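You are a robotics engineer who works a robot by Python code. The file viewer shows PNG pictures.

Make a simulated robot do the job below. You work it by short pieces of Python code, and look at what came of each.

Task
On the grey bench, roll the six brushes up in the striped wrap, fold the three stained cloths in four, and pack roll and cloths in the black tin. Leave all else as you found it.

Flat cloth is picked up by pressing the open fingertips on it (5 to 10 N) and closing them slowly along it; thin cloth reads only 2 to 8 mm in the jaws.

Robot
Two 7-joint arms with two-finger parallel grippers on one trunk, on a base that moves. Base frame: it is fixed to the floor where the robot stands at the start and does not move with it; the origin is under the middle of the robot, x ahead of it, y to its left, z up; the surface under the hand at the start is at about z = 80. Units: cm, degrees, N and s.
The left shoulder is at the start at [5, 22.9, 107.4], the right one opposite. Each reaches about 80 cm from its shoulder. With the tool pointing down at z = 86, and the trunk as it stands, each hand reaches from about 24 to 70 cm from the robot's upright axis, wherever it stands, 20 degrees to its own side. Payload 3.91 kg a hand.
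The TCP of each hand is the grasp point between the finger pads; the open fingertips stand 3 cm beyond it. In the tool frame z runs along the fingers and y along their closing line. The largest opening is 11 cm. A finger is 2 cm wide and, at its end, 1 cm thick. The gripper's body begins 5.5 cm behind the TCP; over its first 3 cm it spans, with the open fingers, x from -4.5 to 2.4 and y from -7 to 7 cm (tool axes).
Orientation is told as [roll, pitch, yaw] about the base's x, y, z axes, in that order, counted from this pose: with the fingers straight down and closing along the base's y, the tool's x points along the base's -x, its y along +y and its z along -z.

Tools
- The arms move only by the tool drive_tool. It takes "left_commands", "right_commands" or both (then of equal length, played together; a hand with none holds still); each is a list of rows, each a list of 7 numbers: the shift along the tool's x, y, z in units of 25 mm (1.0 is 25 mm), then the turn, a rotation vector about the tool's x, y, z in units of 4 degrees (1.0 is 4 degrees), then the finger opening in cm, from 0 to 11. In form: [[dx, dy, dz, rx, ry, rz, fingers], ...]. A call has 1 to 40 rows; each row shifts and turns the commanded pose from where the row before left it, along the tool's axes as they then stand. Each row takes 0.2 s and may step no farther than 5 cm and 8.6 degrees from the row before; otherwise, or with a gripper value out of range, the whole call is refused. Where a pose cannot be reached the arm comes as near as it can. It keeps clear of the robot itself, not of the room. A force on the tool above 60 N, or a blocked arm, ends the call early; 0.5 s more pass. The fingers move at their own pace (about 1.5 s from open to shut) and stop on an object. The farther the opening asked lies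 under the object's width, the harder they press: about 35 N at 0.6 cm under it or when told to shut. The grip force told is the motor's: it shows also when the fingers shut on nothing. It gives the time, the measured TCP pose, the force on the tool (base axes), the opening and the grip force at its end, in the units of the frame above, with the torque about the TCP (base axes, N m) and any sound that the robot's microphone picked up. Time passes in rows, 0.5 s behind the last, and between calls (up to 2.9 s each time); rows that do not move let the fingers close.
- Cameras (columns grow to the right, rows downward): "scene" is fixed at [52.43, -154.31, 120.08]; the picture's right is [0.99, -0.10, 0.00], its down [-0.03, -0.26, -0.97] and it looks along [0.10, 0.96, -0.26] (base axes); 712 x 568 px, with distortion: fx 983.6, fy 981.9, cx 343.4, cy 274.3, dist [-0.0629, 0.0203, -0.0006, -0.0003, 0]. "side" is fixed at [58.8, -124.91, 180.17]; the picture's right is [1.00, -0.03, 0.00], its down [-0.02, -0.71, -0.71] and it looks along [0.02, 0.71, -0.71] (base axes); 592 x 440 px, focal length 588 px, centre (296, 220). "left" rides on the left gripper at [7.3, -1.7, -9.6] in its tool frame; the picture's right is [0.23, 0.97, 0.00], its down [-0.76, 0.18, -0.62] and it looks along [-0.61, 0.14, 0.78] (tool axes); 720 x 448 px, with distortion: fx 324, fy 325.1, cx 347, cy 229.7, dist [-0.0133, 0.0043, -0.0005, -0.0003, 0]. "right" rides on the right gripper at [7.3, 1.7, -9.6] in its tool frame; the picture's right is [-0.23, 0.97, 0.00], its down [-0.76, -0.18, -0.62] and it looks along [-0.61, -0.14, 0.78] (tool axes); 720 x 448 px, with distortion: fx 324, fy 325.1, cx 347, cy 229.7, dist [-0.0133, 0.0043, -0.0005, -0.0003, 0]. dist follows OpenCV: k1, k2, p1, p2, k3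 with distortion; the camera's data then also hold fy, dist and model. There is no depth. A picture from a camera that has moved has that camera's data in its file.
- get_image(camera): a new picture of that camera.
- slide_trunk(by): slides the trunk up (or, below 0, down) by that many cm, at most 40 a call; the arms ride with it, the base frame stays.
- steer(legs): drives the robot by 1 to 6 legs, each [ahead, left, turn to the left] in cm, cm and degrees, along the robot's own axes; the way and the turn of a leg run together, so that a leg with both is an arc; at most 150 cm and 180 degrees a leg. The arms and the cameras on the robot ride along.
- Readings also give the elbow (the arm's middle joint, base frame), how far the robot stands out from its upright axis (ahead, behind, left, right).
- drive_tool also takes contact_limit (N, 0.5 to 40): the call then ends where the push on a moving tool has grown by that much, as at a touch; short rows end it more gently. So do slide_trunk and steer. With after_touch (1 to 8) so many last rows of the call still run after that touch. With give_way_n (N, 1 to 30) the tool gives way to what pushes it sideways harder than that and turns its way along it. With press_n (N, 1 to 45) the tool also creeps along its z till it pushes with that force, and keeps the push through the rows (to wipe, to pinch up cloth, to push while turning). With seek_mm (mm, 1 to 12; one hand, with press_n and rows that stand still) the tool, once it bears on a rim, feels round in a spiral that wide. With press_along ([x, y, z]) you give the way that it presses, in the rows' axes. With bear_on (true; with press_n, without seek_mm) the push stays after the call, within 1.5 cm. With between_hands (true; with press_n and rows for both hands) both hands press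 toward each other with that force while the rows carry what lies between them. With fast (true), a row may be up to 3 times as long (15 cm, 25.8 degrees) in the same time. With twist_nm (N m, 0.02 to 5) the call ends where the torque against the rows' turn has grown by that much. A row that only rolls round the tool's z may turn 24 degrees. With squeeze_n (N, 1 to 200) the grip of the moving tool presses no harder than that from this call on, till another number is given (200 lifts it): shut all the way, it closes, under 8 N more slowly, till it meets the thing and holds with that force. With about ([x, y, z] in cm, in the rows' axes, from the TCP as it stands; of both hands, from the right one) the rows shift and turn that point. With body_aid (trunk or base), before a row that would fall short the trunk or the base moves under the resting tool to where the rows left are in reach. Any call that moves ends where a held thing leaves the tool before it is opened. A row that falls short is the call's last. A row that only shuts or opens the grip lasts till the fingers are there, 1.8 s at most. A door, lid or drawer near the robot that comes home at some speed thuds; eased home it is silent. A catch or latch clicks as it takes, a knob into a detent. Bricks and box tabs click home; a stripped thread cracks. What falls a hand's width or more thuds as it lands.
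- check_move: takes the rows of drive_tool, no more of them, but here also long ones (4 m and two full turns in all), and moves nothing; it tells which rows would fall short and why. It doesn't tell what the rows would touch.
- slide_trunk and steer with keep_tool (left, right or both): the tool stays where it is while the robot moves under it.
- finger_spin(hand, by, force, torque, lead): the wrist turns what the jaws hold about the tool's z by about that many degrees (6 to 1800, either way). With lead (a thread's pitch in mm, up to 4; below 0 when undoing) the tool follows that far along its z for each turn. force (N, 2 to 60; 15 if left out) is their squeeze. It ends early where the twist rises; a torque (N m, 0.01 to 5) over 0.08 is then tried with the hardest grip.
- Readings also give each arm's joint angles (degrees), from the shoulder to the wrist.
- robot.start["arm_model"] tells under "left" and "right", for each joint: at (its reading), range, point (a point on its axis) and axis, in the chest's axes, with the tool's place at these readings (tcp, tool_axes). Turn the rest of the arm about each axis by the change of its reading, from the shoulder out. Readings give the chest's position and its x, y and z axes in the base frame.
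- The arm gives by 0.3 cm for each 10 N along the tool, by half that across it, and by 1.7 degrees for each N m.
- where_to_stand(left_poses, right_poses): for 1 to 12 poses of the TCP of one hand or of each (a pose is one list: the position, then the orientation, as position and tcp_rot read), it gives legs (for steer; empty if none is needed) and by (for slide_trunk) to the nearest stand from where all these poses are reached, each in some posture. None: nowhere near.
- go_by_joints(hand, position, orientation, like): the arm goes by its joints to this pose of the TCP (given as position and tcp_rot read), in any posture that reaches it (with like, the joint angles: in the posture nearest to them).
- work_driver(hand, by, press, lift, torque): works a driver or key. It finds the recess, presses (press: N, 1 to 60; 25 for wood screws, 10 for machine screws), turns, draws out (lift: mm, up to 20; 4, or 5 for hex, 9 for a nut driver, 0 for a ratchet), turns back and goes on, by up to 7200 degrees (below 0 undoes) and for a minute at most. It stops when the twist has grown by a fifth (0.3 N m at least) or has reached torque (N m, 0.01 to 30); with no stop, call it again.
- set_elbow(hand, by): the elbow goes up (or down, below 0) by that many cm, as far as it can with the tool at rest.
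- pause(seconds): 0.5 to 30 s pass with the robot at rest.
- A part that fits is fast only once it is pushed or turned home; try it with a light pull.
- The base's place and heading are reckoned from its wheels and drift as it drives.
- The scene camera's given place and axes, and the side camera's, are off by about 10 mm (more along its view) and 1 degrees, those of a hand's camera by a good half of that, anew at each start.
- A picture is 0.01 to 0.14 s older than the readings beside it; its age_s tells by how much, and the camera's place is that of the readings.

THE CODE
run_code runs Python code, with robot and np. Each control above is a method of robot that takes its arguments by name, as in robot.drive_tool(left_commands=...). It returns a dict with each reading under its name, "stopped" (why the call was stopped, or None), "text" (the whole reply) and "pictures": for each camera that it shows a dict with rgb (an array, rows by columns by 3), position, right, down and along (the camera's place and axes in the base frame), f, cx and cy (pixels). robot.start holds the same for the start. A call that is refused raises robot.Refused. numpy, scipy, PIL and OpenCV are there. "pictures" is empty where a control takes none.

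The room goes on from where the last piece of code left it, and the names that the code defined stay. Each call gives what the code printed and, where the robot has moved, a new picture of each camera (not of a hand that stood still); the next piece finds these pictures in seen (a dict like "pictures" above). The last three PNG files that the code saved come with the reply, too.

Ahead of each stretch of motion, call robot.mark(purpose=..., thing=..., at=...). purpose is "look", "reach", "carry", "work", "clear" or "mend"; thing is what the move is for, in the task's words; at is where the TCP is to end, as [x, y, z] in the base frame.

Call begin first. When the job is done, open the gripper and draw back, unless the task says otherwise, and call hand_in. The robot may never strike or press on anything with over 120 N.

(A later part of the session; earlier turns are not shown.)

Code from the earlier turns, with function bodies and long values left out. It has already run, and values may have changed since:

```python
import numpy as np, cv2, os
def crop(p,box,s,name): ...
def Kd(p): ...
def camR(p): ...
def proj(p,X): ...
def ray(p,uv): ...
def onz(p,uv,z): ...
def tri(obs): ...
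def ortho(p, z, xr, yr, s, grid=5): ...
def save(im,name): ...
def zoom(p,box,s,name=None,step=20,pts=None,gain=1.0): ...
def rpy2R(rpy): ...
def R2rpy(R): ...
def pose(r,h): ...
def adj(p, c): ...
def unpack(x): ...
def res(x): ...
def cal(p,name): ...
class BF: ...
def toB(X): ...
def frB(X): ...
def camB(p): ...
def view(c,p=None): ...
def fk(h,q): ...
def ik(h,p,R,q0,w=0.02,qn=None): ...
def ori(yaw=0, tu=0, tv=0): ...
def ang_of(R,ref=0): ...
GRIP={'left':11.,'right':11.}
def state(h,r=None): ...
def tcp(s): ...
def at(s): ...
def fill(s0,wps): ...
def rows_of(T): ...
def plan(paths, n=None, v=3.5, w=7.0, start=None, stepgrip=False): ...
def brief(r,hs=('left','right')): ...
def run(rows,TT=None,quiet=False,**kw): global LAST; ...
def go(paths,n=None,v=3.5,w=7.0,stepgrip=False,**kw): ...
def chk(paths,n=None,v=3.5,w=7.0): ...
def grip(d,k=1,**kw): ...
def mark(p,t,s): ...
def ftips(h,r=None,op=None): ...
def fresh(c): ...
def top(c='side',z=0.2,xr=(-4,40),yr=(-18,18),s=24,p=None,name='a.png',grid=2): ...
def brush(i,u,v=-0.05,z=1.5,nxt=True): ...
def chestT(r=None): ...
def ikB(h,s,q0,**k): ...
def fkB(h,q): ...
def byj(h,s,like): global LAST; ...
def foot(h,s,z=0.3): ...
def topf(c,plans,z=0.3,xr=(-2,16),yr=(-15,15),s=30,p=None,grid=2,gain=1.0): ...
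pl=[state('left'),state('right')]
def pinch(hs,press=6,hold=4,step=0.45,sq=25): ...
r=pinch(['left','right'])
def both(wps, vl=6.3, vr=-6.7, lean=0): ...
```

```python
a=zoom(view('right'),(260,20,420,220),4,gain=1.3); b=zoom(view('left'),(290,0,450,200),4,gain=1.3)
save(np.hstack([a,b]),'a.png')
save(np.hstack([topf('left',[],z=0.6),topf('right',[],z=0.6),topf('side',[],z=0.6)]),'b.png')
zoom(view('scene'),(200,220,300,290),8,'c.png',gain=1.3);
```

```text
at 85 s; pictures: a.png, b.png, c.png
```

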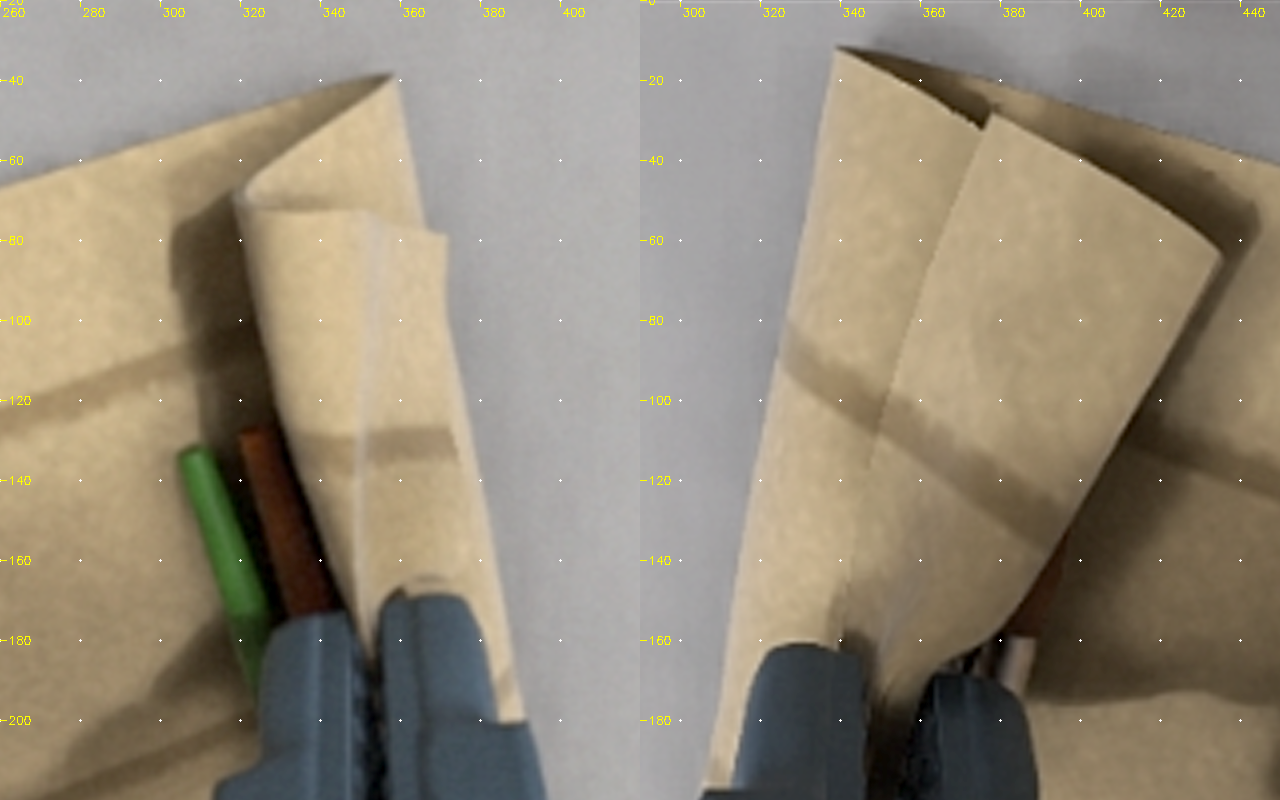

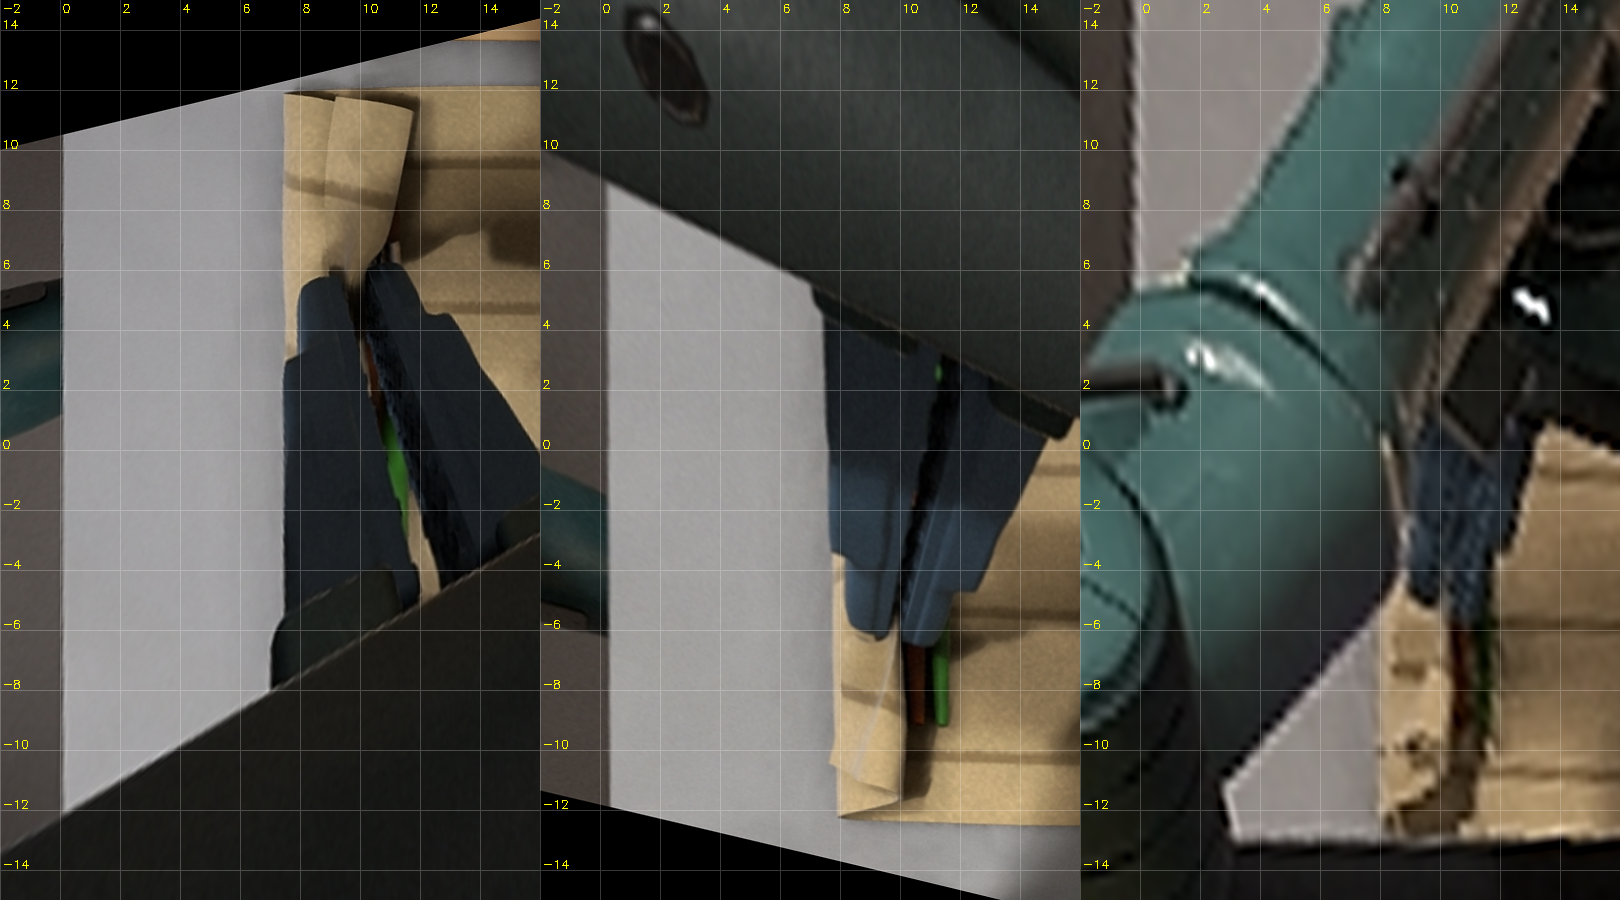

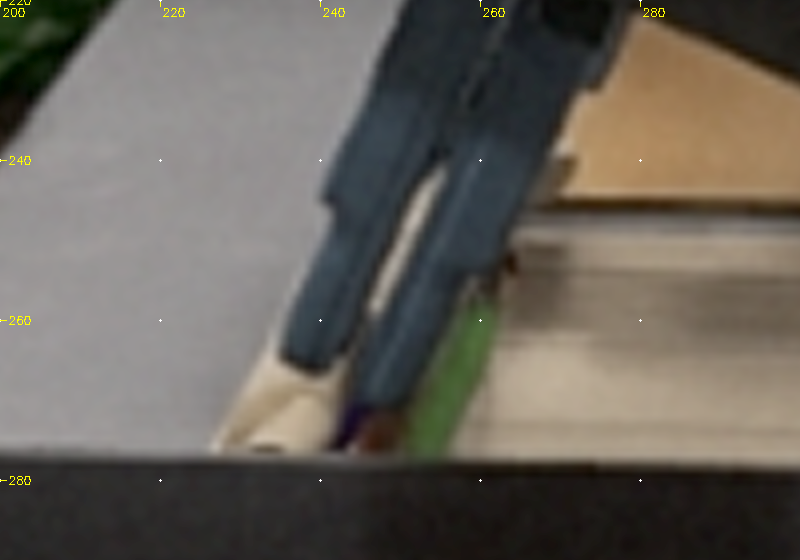

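```python
mark('work','striped wrap',[12.8,6.3,2.5,-90,-38,0])
go(both([(12.8,2.5,-38)],vl=6.2,vr=-6.55),n=[6])
grip({'left':1.8,'right':1.8},quiet=True)
mark('clear','striped wrap',[17,6.3,6,-90,-20,0])
go(both([(15.0,4.3,-36,2.2),(18,7,-20,3.0)]),n=[4,4]);
```

```text
left [12.79, 6.25, 2.49, -90.16, -38.1, -0.13, 0.0] w 0.57 gf 20.9 F [-0.4, -1.4, 0.0] q [83, 15, -94, 68, 117, -105, -35]
right [12.72, -6.56, 2.49, 89.85, -38.2, -0.27, 0.0] w 0.24 gf 20.4 F [-1.1, 1.6, 0.1] q [84, 15, -95, 68, 118, -104, -35]
t 86.7 stopped None ["left joints allow a turn about the tool's z of: [140.0, -230.0]", "right joints allow a turn about the tool's z of: [230.0, -140.0]"]
left [18.0, 6.27, 7.01, -90.08, -20.0, -0.08, 3.0] w 2.97 gf 0.1 F [-0.3, 0.0, 0.0] q [93, 17, -95, 73, 110, -98, -34]
right [18.01, -6.64, 6.97, 90.18, -20.1, 0.36, 3.0] w 3.02 gf 0.1 F [-0.4, 0.0, -0.1] q [93, 18, -95, 73, 111, -98, -34]
t 89.5 stopped None ["left joints allow a turn about the tool's z of: [140.0, -230.0]", "right joints allow a turn about the tool's z of: [230.0, -140.0]"]
at 90 s; pictures: scene, right, left, side
```

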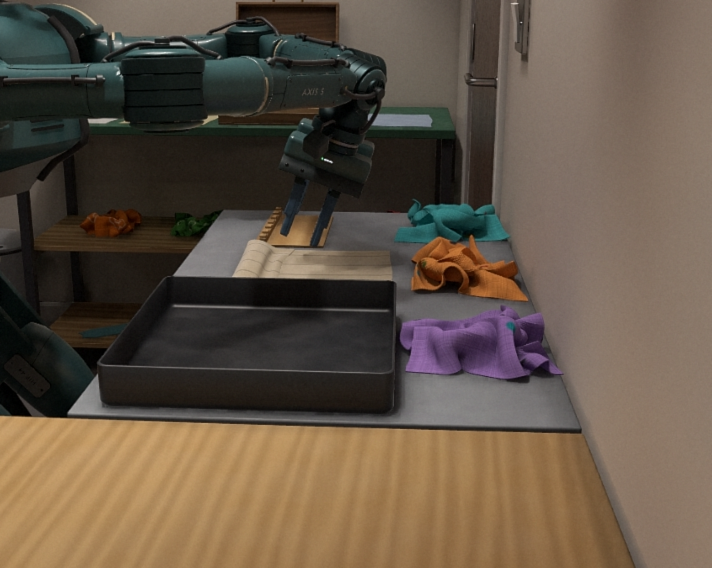

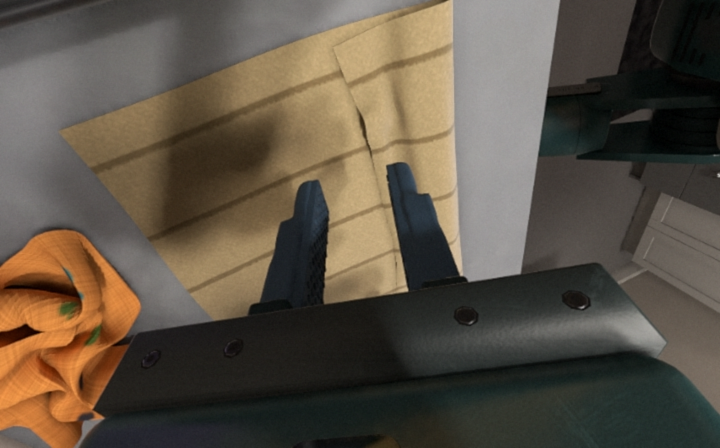

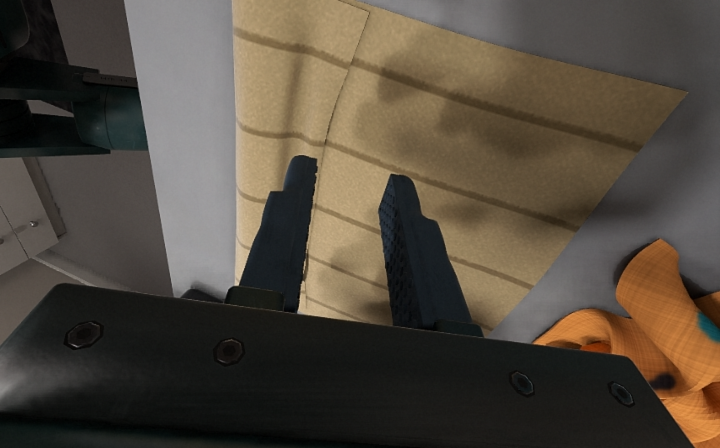

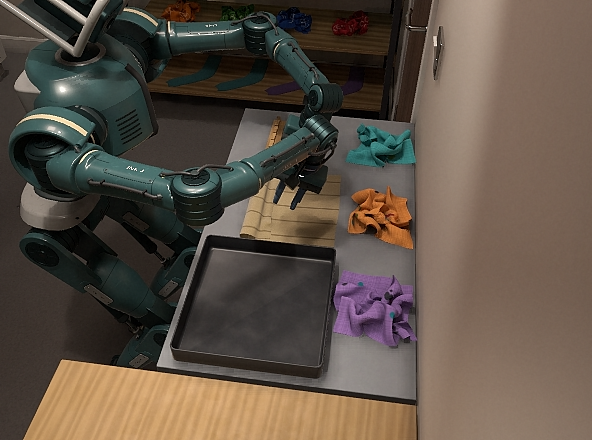

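```python
kw=dict(z=0.3,xr=(4,36),yr=(-15,15),s=20)
save(np.hstack([topf('left',[],**kw),topf('right',[],**kw)]),'a.png')
zoom(view('scene'),(215,225,315,290),8,'b.png',gain=1.0)
zoom(view('side'),(225,160,350,255),6,'c.png');
```

```text
at 90 s; pictures: a.png, b.png, c.png
```

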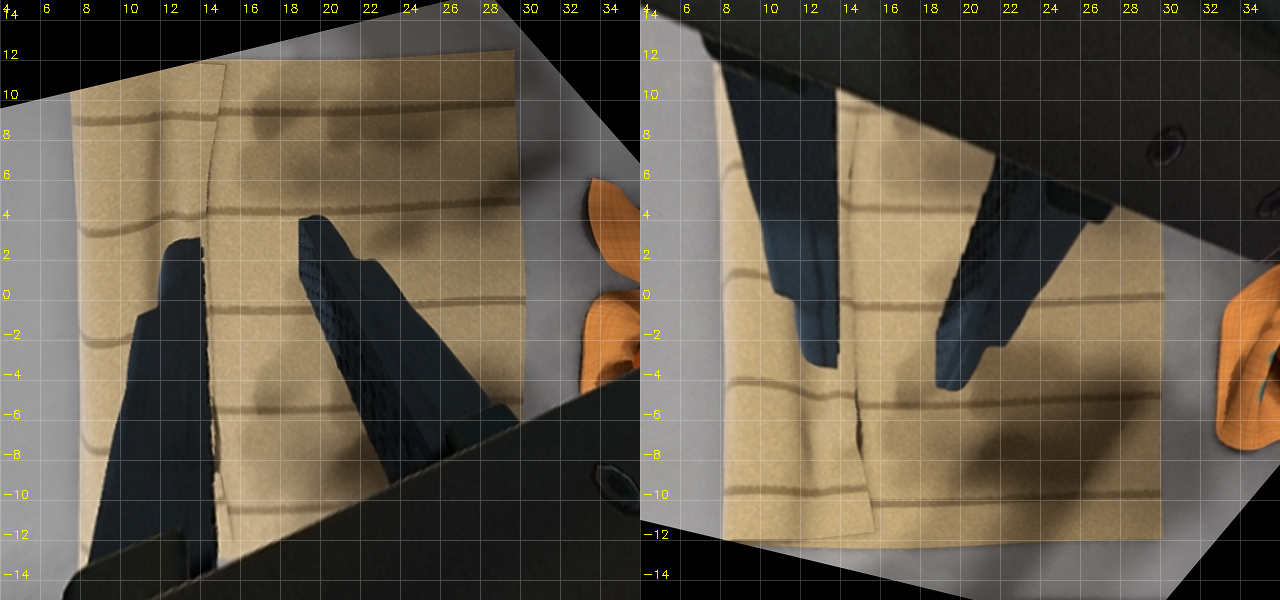

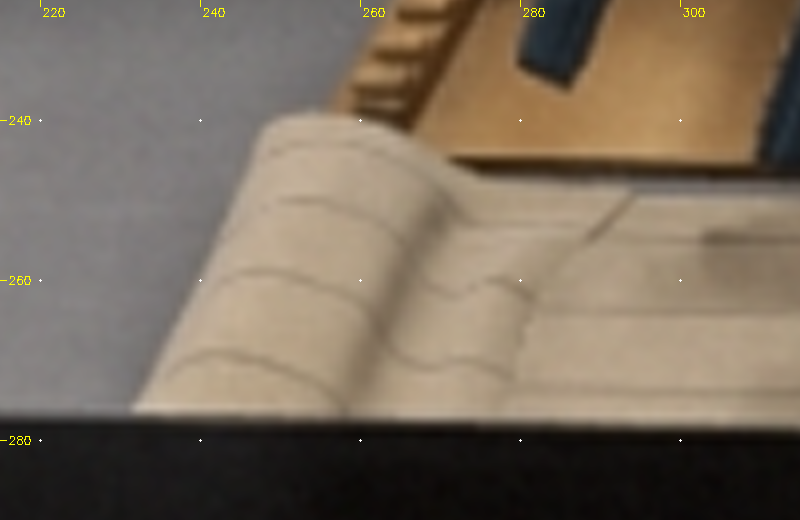

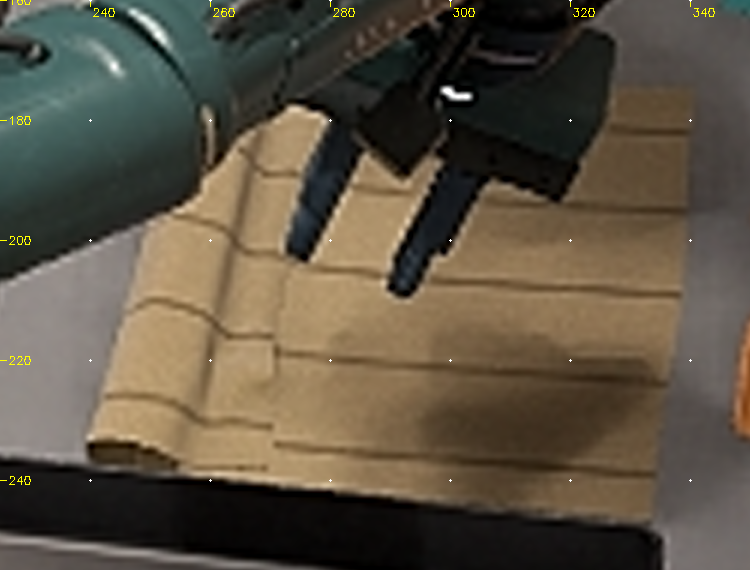

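```python
mark('reach','striped wrap',[27.8,8,0.5,-90,0,0])
go(both([(27.6,2.6,-2,3.0),(27.8,0.65,0,3.0)],vl=8.2,vr=-8.0),n=[6,3],contact_limit=None) if False else None
go(both([(27.4,2.8,-2,3.0),(27.8,0.7,0,3.0)],vl=8.2,vr=-8.0),n=[6,3])
r=pinch(['left','right'])
def arc(c,Rad,angs,tus):
    return [(c[0]+Rr*np.cos(np.radians(a)),c[1]+Rr*np.sin(np.radians(a)),t) for Rr,a,t in zip(Rad,angs,tus)]
WC=arc((13.6,0.5),[13.9,13.6,13.3,13.0,12.7,12.4],[25,55,90,120,148,171],[-3,-3,0,5,10,15])
print(np.round(WC,1))
chk(both(WC,vl=8.2,vr=-8.0),v=2.5)
```

```text
left [27.79, 8.17, 0.72, -89.85, -0.1, 0.1, 3.0] w 2.97 gf 0.0 F [-0.3, 0.1, 0.1] q [89, 16, -99, 66, 93, -81, -40]
right [27.8, -8.08, 0.68, 89.95, -0.2, 0.0, 3.0] w 3.02 gf 0.0 F [-0.0, 0.1, -0.2] q [89, 16, -98, 66, 92, -82, -40]
t 91.8 stopped None ["left joints allow a turn about the tool's z of: [130.0, -210.0]", "right joints allow a turn about the tool's z of: [210.0, -130.0]"]
left [27.83, 8.15, 0.34, -90.05, 0.4, 0.2, 0.0] w 0.22 gf 21.7 F [-1.1, -0.7, 7.1] q [89, 16, -99, 66, 92, -81, -40]
right [27.79, -8.02, 0.11, 90.25, 0.4, -0.2, 0.0] w 0.19 gf 21.5 F [0.2, 1.0, 4.5] q [88, 16, -98, 66, 91, -81, -40]
t 95.7 stopped None ["left joints allow a turn about the tool's z of: [130.0, -210.0]", "right joints allow a turn about the tool's z of: [210.0, -130.0]"]
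[[26.2  6.4 -3. ]
 [21.4 11.6 -3. ]
 [13.6 13.8  0. ]
 [ 7.1 11.8  5. ]
 [ 2.8  7.2 10. ]
 [ 1.4  2.4 15. ]]
21 rows: every row is in reach
at 96 s; pictures: scene, right, left, side
```

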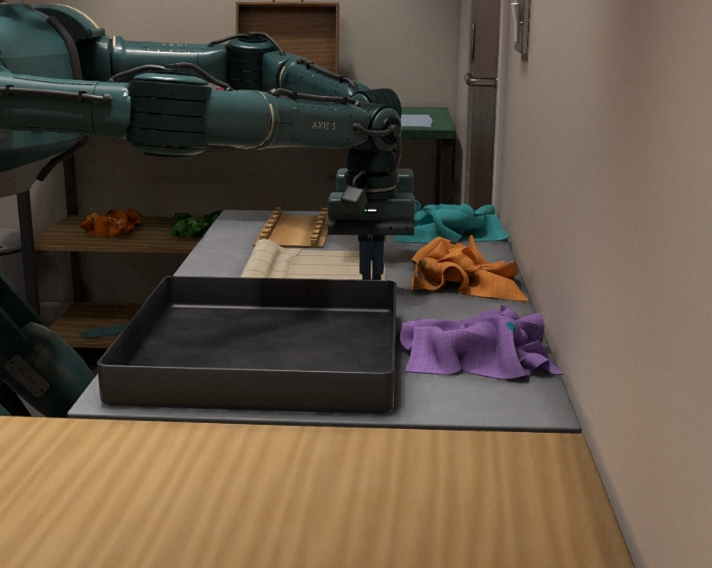

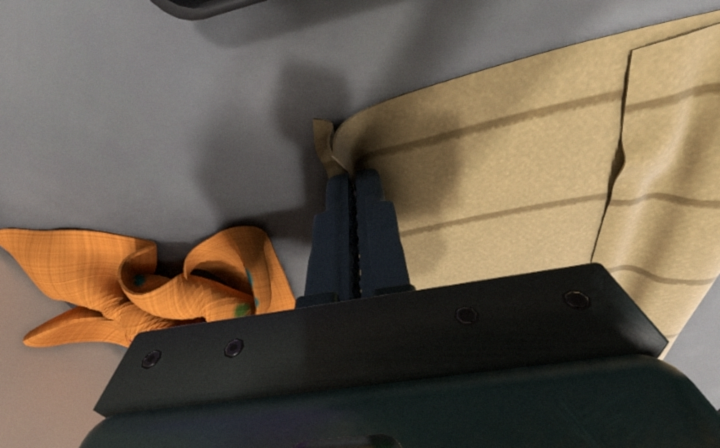

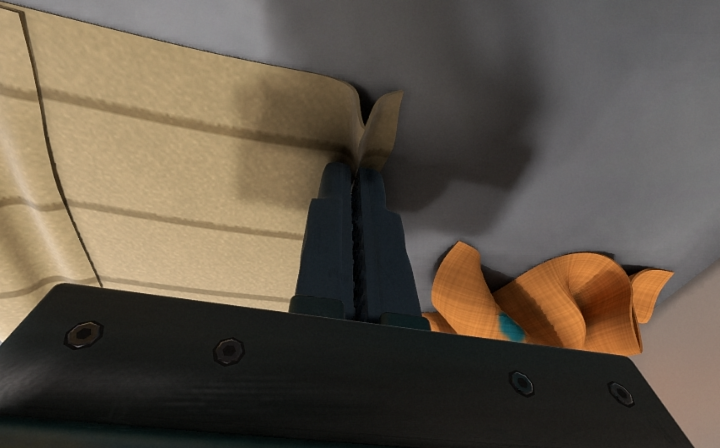

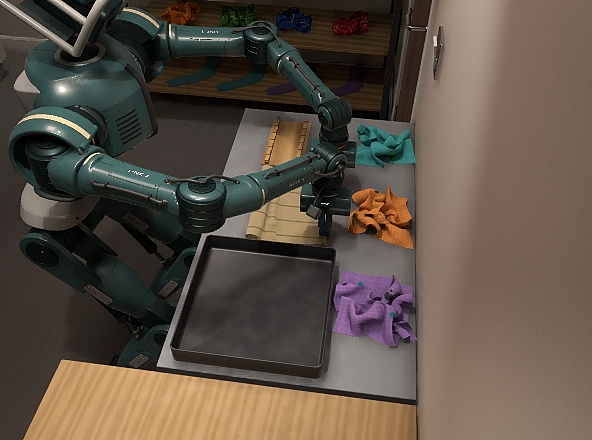

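```python
mark('work','striped wrap',[1.4,8.15,2.4,-90,15,0])
go(both(WC,vl=8.15,vr=-8.0),v=2.5);
```

```text
left [1.32, 8.11, 2.22, -89.95, 14.5, 0.01, 0.0] w 0.19 gf 21.7 F [-0.2, 0.2, 0.0] q [96, 29, -105, 140, 70, -84, 24]
right [1.33, -7.94, 2.27, 89.73, 14.7, 0.03, 0.0] w 0.19 gf 21.5 F [0.2, -0.1, -0.1] q [94, 29, -104, 140, 69, -85, 24]
t 100.4 stopped None ["left joints allow a turn about the tool's z of: [210.0, -160.0]", "right joints allow a turn about the tool's z of: [160.0, -210.0]"]
at 100 s; pictures: scene, right, left, side
```

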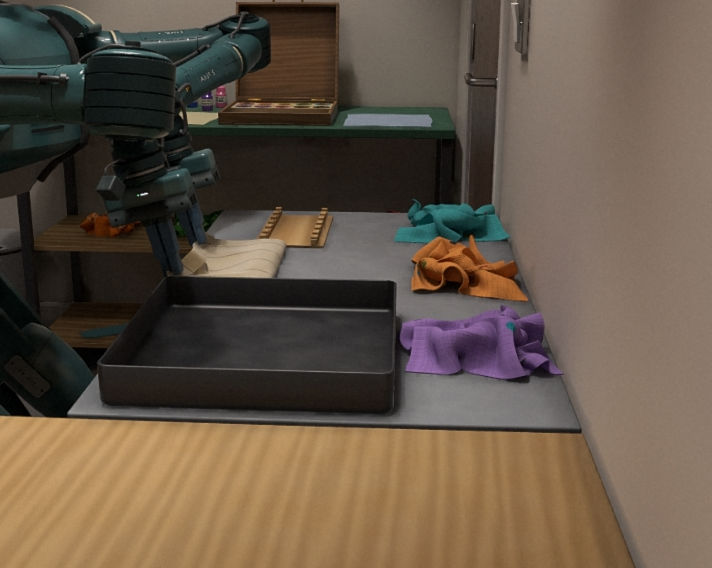

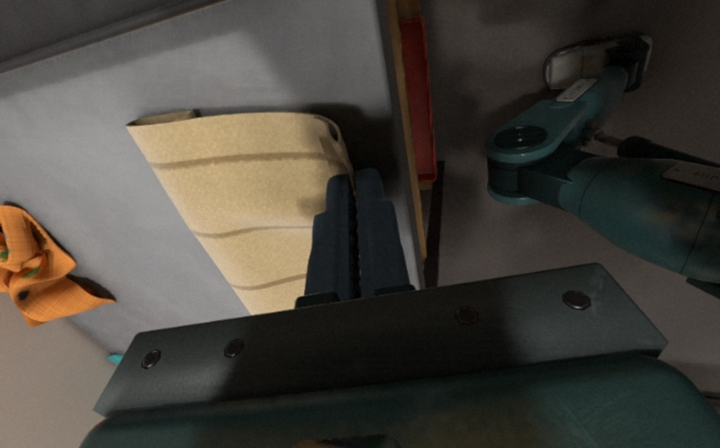

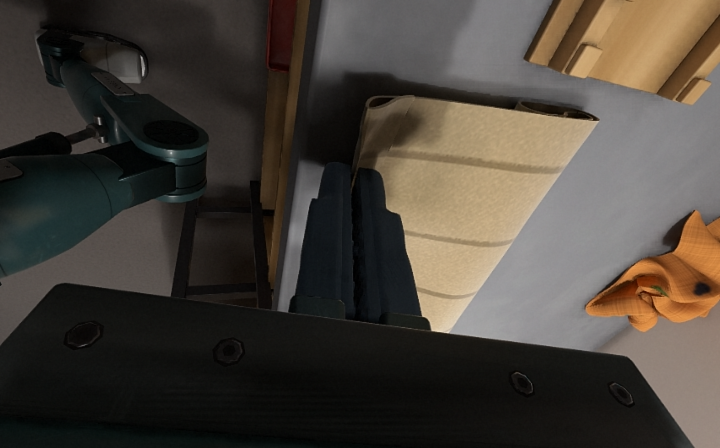

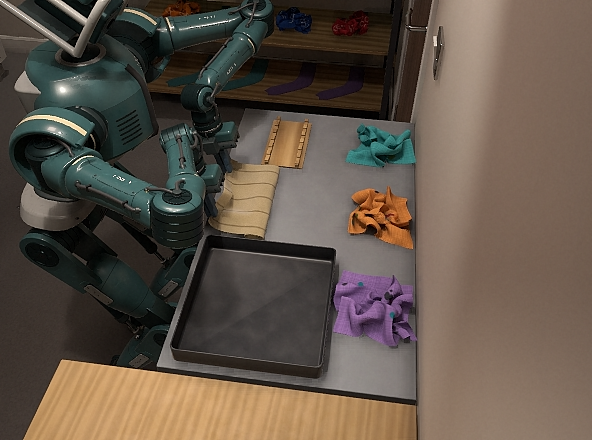

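```python
save(np.hstack([topf('left',[],z=1.2,xr=(-2,18),s=24),topf('right',[],z=1.2,xr=(-2,18),s=24)]),'a.png')
go(both([(1.4,1.5,15)],vl=8.1,vr=-7.95),n=[2],quiet=True)
grip({'left':2.2,'right':2.2},quiet=True)
mark('reach','roll',[11,5.6,0.6,-90,0,0])
go({'left':[[1.0,8.0,4.6,-90,12,0,3.5],[11.2,5.8,5.0,-90,8,0,7]],'right':[[1.0,-7.9,4.6,90,12,0,3.5],[11.2,-5.8,5.0,90,8,0,7]]},n=[4,7]);
```

```text
left [11.18, 5.83, 4.97, -90.06, 8.0, 0.09, 7.0] w 6.99 gf 0.1 F [-0.5, -0.1, 0.1] q [98, 27, -100, 116, 85, -81, -1]
right [11.18, -5.84, 5.02, 90.25, 8.0, 0.03, 7.0] w 6.99 gf 0.1 F [-0.1, 0.1, -0.1] q [96, 28, -98, 116, 85, -82, -1]
t 104.4 stopped None ["left joints allow a turn about the tool's z of: [170.0, -170.0]", "right joints allow a turn about the tool's z of: [170.0, -170.0]"]
at 104 s; pictures: scene, right, left, side, a.png
```

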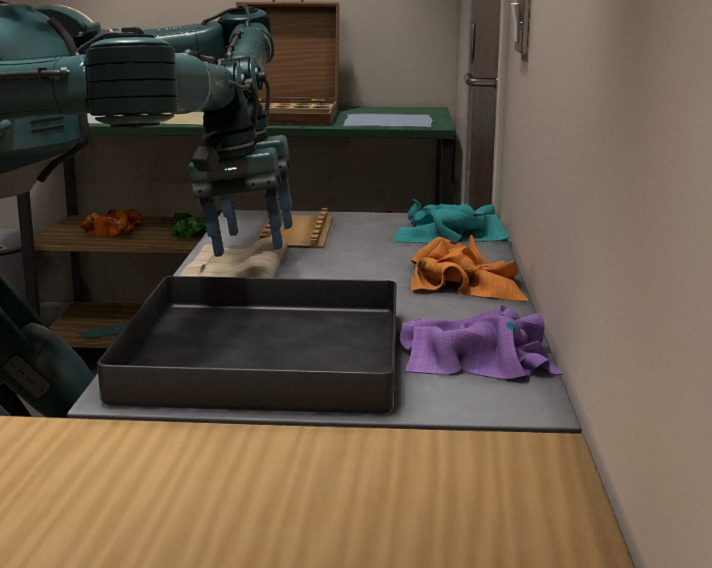

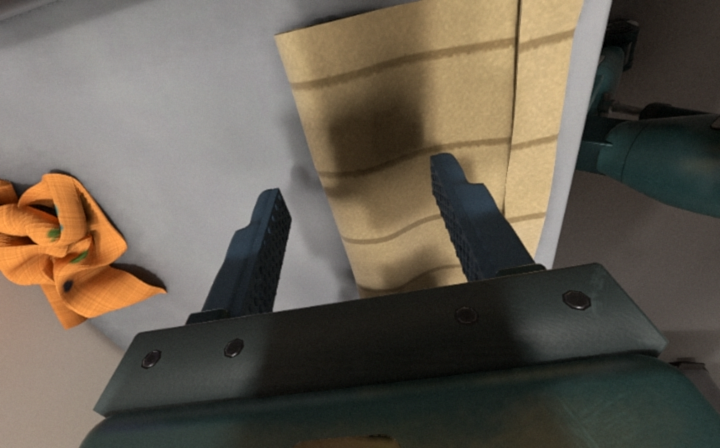

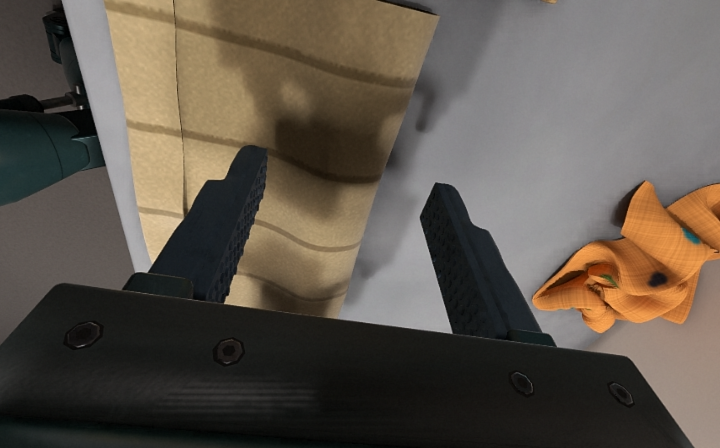

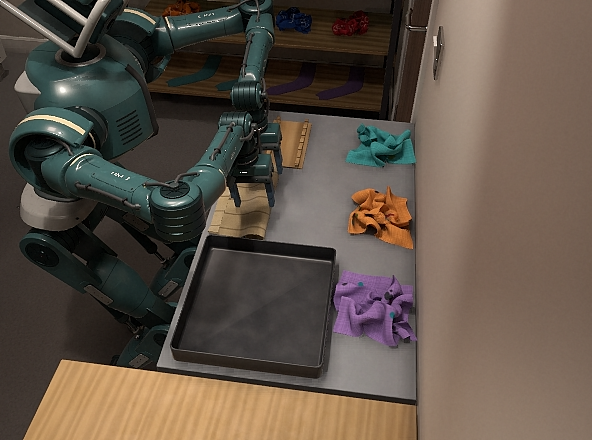

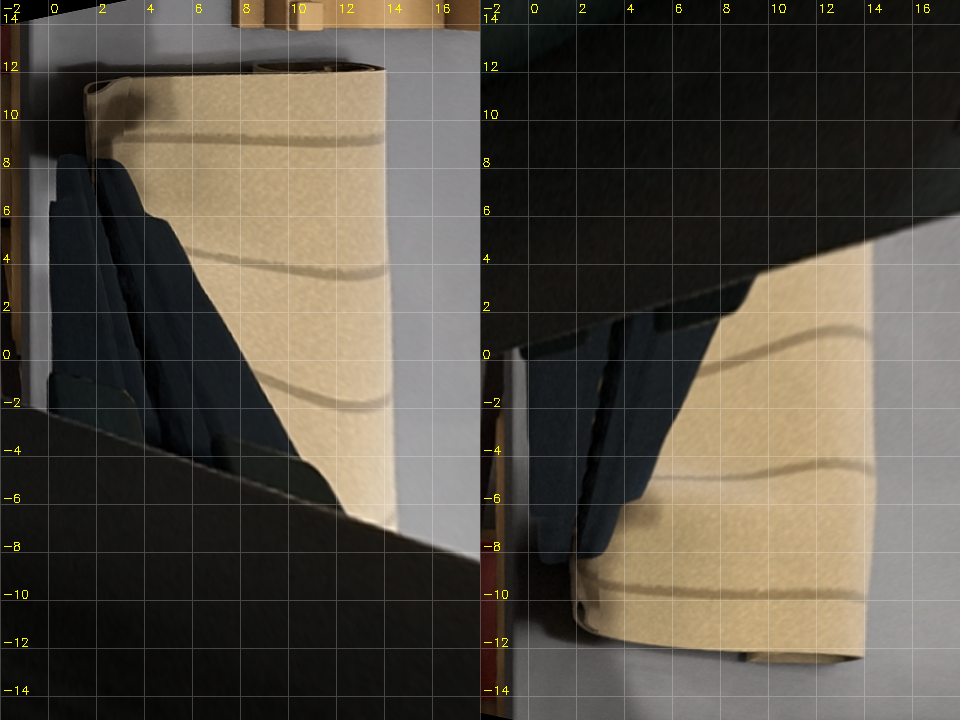

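```python
mark('reach','roll',[11.4,5.6,0.6,-90,0,0])
go({'left':[[11.4,5.6,0.62,-90,0,0,7.2]],'right':[[11.4,-5.6,0.45,90,0,0,7.2]]},n=[5])
rows={h:[[0,0,0,0,0,0,x] for x in (6.4,5.6,4.9,4.2,3.6,3.0,2.4,1.8,1.2,0.6,0,0)] for h in('left','right')}
r=run(rows,squeeze_n=9)
WD=[(12.5,6,0),(18,12.5,-5),(22.5,12.0,-10),(19.5,7.5,-24),(15.5,3.8,-40),(13.3,2.3,-48)]
chk(both(WD,vl=5.6,vr=-5.6),v=2.5,w=5)
```

```text
left [11.35, 5.59, 0.62, -90.15, -0.2, -0.1, 7.2] w 6.99 gf 0.0 F [-0.3, 0.1, 0.0] q [92, 26, -101, 108, 88, -80, -8]
right [11.34, -5.58, 0.39, 89.85, -0.3, 0.2, 7.2] w 6.99 gf 0.0 F [-0.1, -0.0, -0.1] q [90, 26, -100, 108, 87, -80, -8]
t 105.8 stopped None ["left joints allow a turn about the tool's z of: [160.0, -180.0]", "right joints allow a turn about the tool's z of: [180.0, -160.0]"]
left [11.39, 5.59, 0.67, -89.95, -0.2, -0.1, 0.0] w 3.46 gf 6.0 F [0.1, -0.2, 0.2] q [92, 26, -101, 108, 88, -80, -8]
right [11.31, -5.58, 0.51, 89.85, -0.4, 0.2, 0.0] w 3.48 gf 6.3 F [-0.7, -0.0, 0.6] q [90, 26, -100, 108, 88, -81, -8]
t 111.0 stopped None ["left joints allow a turn about the tool's z of: [160.0, -180.0]", "right joints allow a turn about the tool's z of: [180.0, -160.0]"]
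20 rows: every row is in reach
at 111 s; pictures: scene, right, left, side
```

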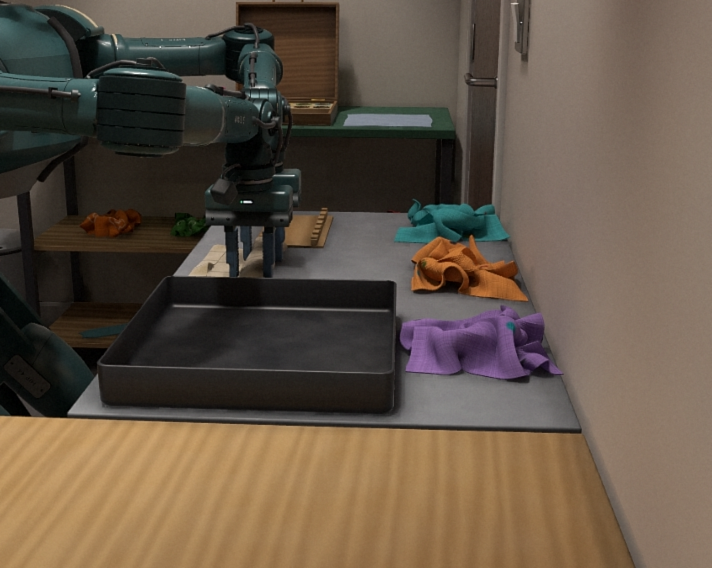

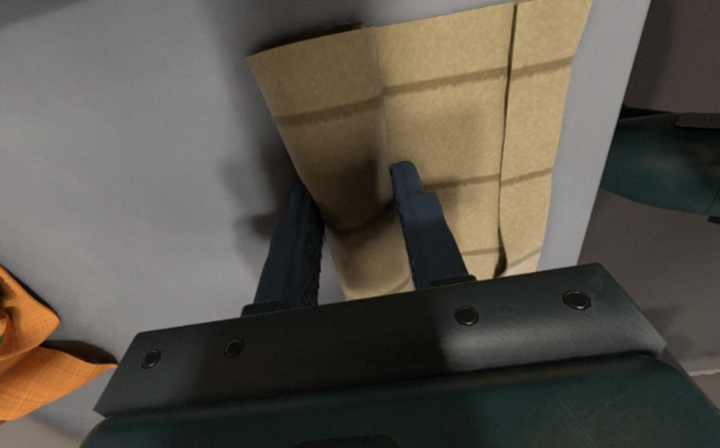

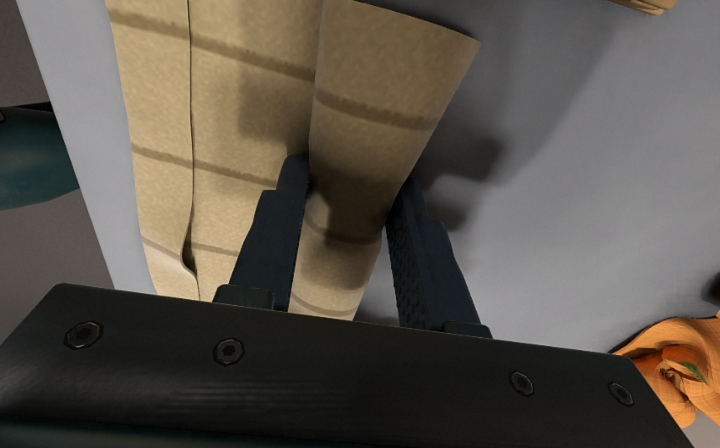

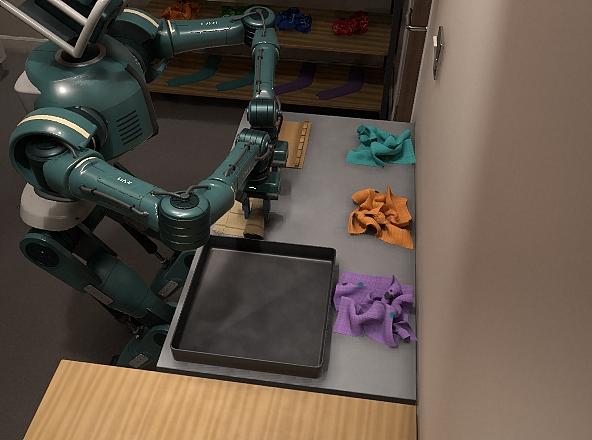

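```python
mark('work','roll',[22.5,5.6,12,-90,-10,0])
go(both([(12.0,4,0),(16.5,11.5,-4),(22.5,13.0,-10)],vl=5.6,vr=-5.6),v=2.2,w=5)
zoom(fresh('scene'),(230,130,400,290),5,'a.png',gain=1.2);
```

```text
left [22.5, 5.51, 12.99, -90.05, -10.1, 0.01, 0.0] w 3.43 gf 6.1 F [-0.3, 0.6, -0.4] q [99, 14, -92, 67, 107, -99, -36]
right [22.47, -5.6, 12.93, 90.15, -10.0, -0.03, 0.0] w 3.48 gf 5.9 F [-0.1, -0.3, -0.4] q [98, 14, -90, 68, 105, -100, -35]
t 113.8 stopped None ["left joints allow a turn about the tool's z of: [130.0, -230.0]", "right joints allow a turn about the tool's z of: [230.0, -130.0]"]
at 114 s; pictures: scene, right, left, side, a.png
```

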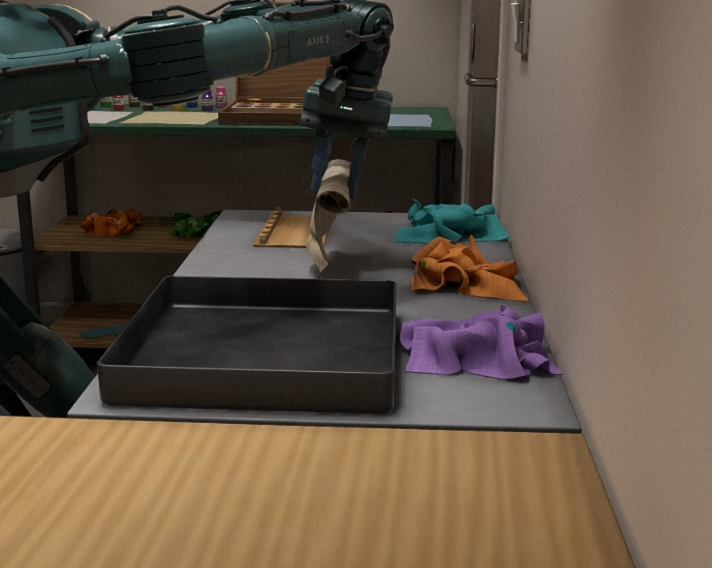

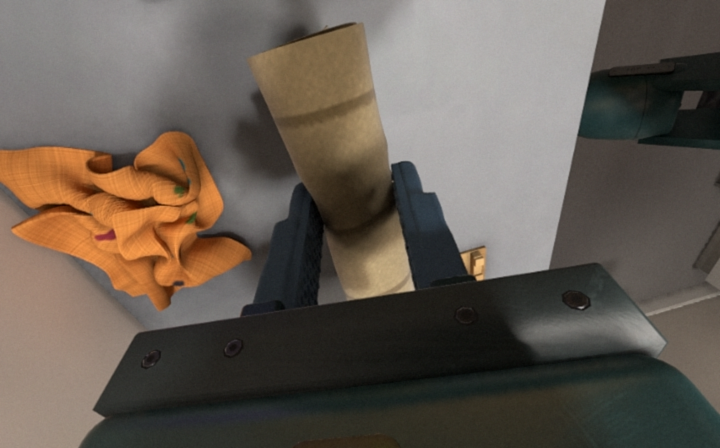

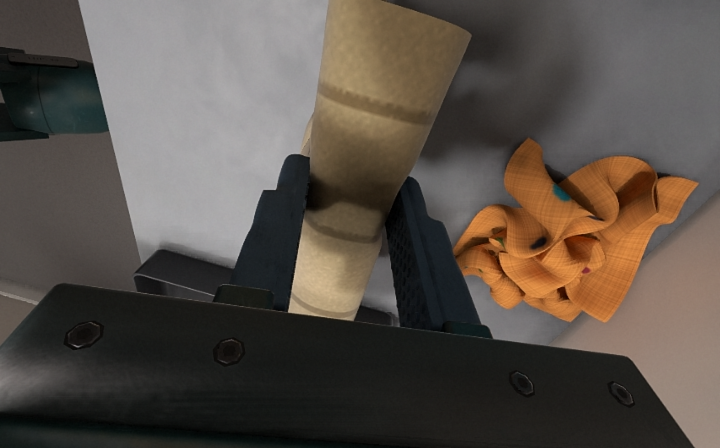

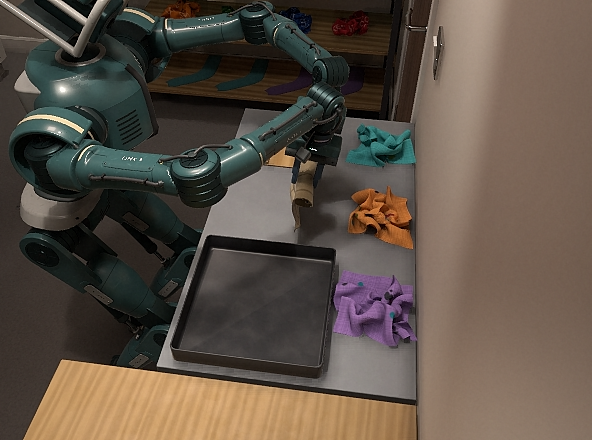

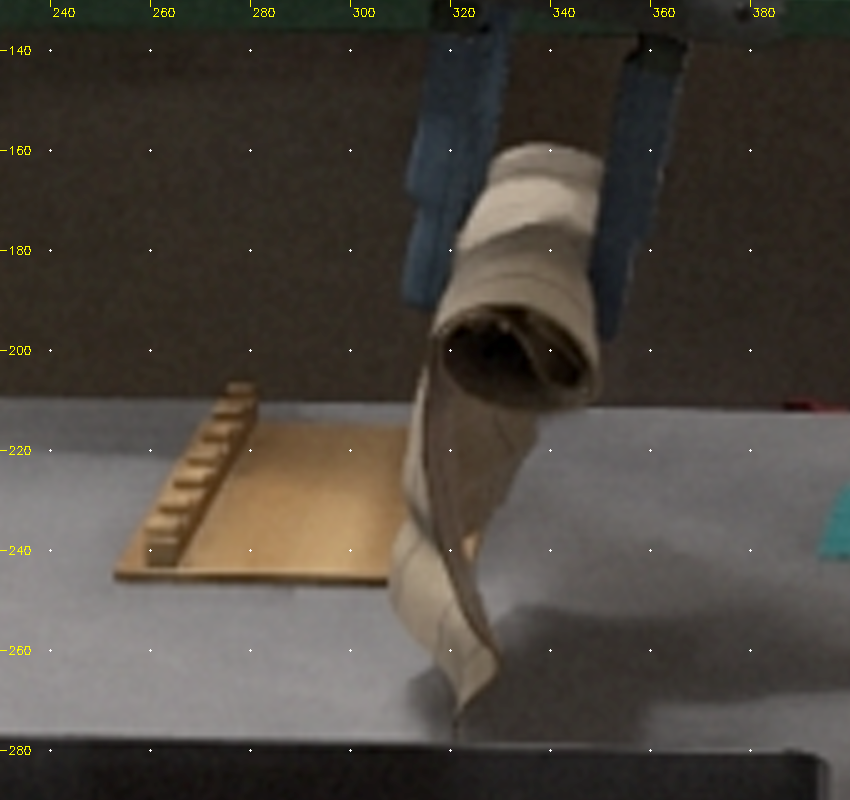

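```python
mark('work','roll',[12.5,5.6,2.7,-90,-48,0])
go(both([(21.6,9.8,-14),(16.6,6.0,-32),(12.5,2.7,-48)],vl=5.55,vr=-5.6),v=2.0,w=4.5)
zoom(fresh('scene'),(200,190,370,290),5,'a.png',gain=1.2);
zoom(fresh('side'),(220,160,350,250),6,'b.png',gain=1.2);
```

```text
left [12.52, 5.6, 2.69, -90.1, -48.0, 0.11, 0.0] w 3.43 gf 6.5 F [-0.1, 0.3, -0.1] q [84, 9, -100, 56, 126, -110, -40]
right [12.59, -5.55, 2.72, 90.18, -47.6, 0.1, 0.0] w 3.48 gf 6.1 F [-1.3, -0.2, -0.3] q [83, 9, -98, 56, 125, -111, -40]
t 117.0 stopped None ["left joints allow a turn about the tool's z of: [130.0, -230.0]", "right joints allow a turn about the tool's z of: [230.0, -130.0]"]
at 117 s; pictures: scene, right, left, side, a.png, b.png
```

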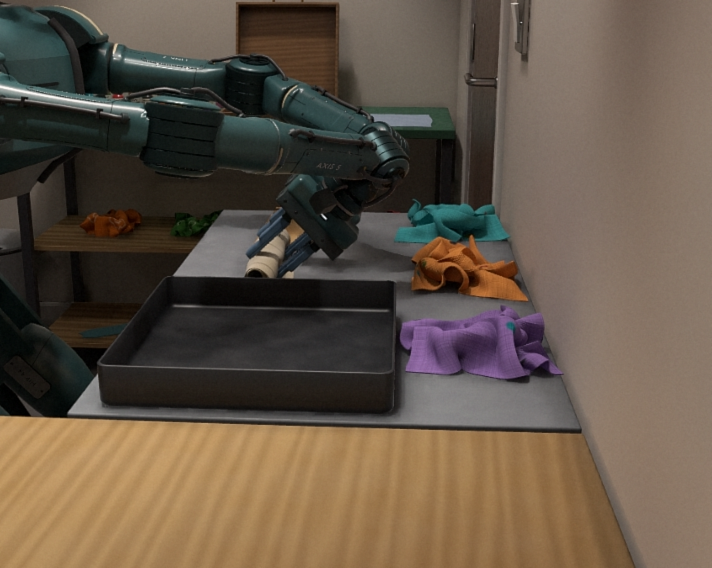

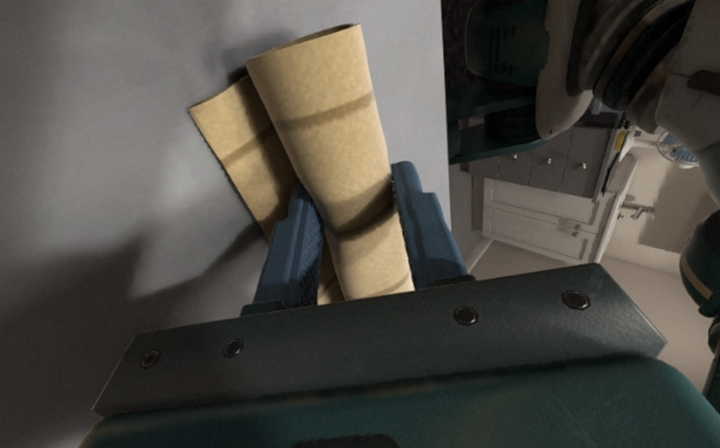

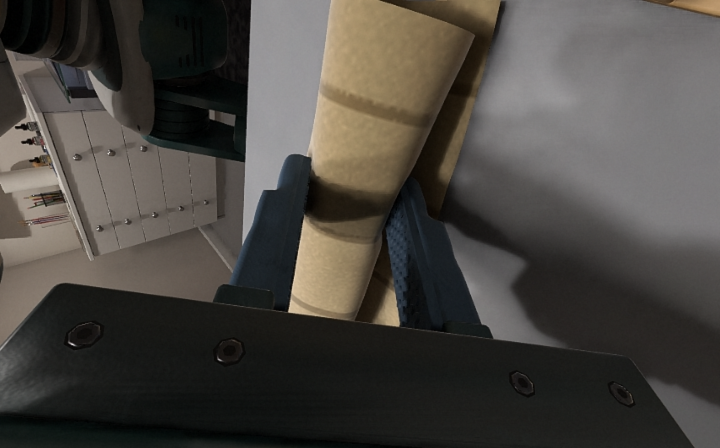

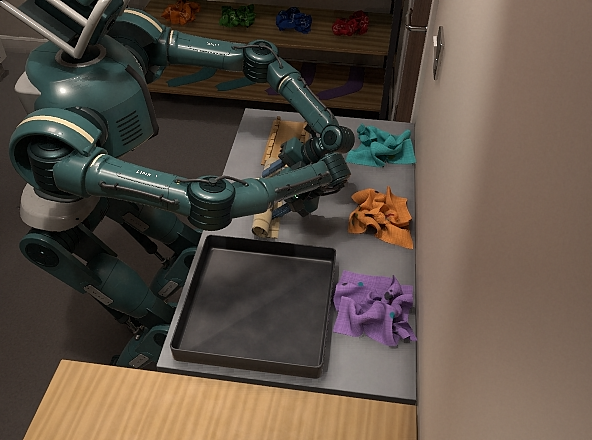

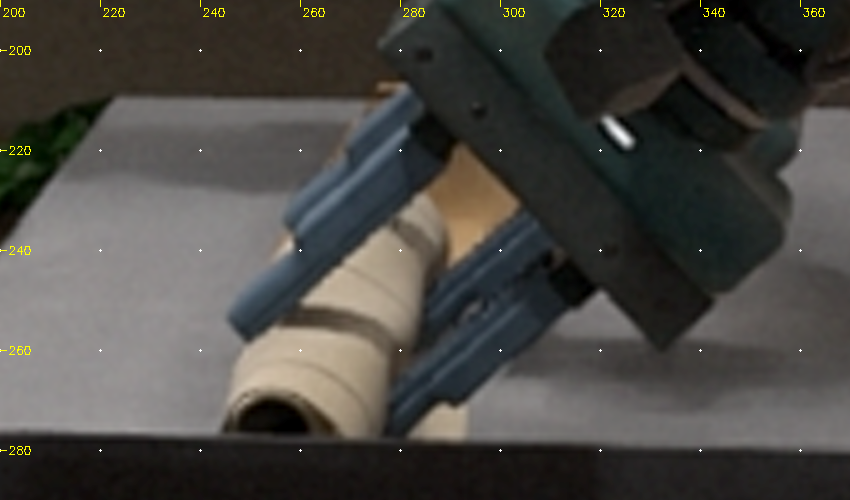

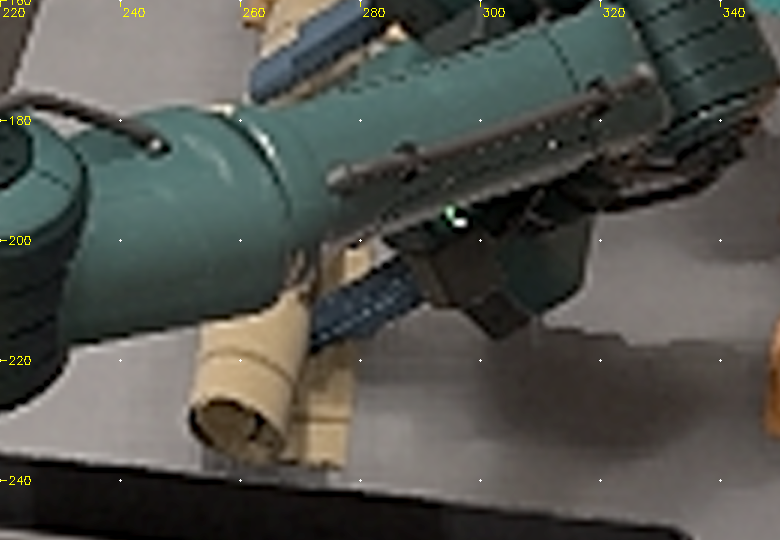

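```python
a=zoom(view('right'),(170,40,310,240),4,gain=1.3); b=zoom(view('left'),(400,0,540,200),4,gain=1.3)
save(np.hstack([a,b]),'a.png')
kw=dict(z=0.3,xr=(6,24),yr=(-15,15),s=24)
save(np.hstack([topf('left',[],**kw),topf('right',[],**kw),topf('side',[],**kw)]),'b.png')
```

```text
at 117 s; pictures: a.png, b.png
```

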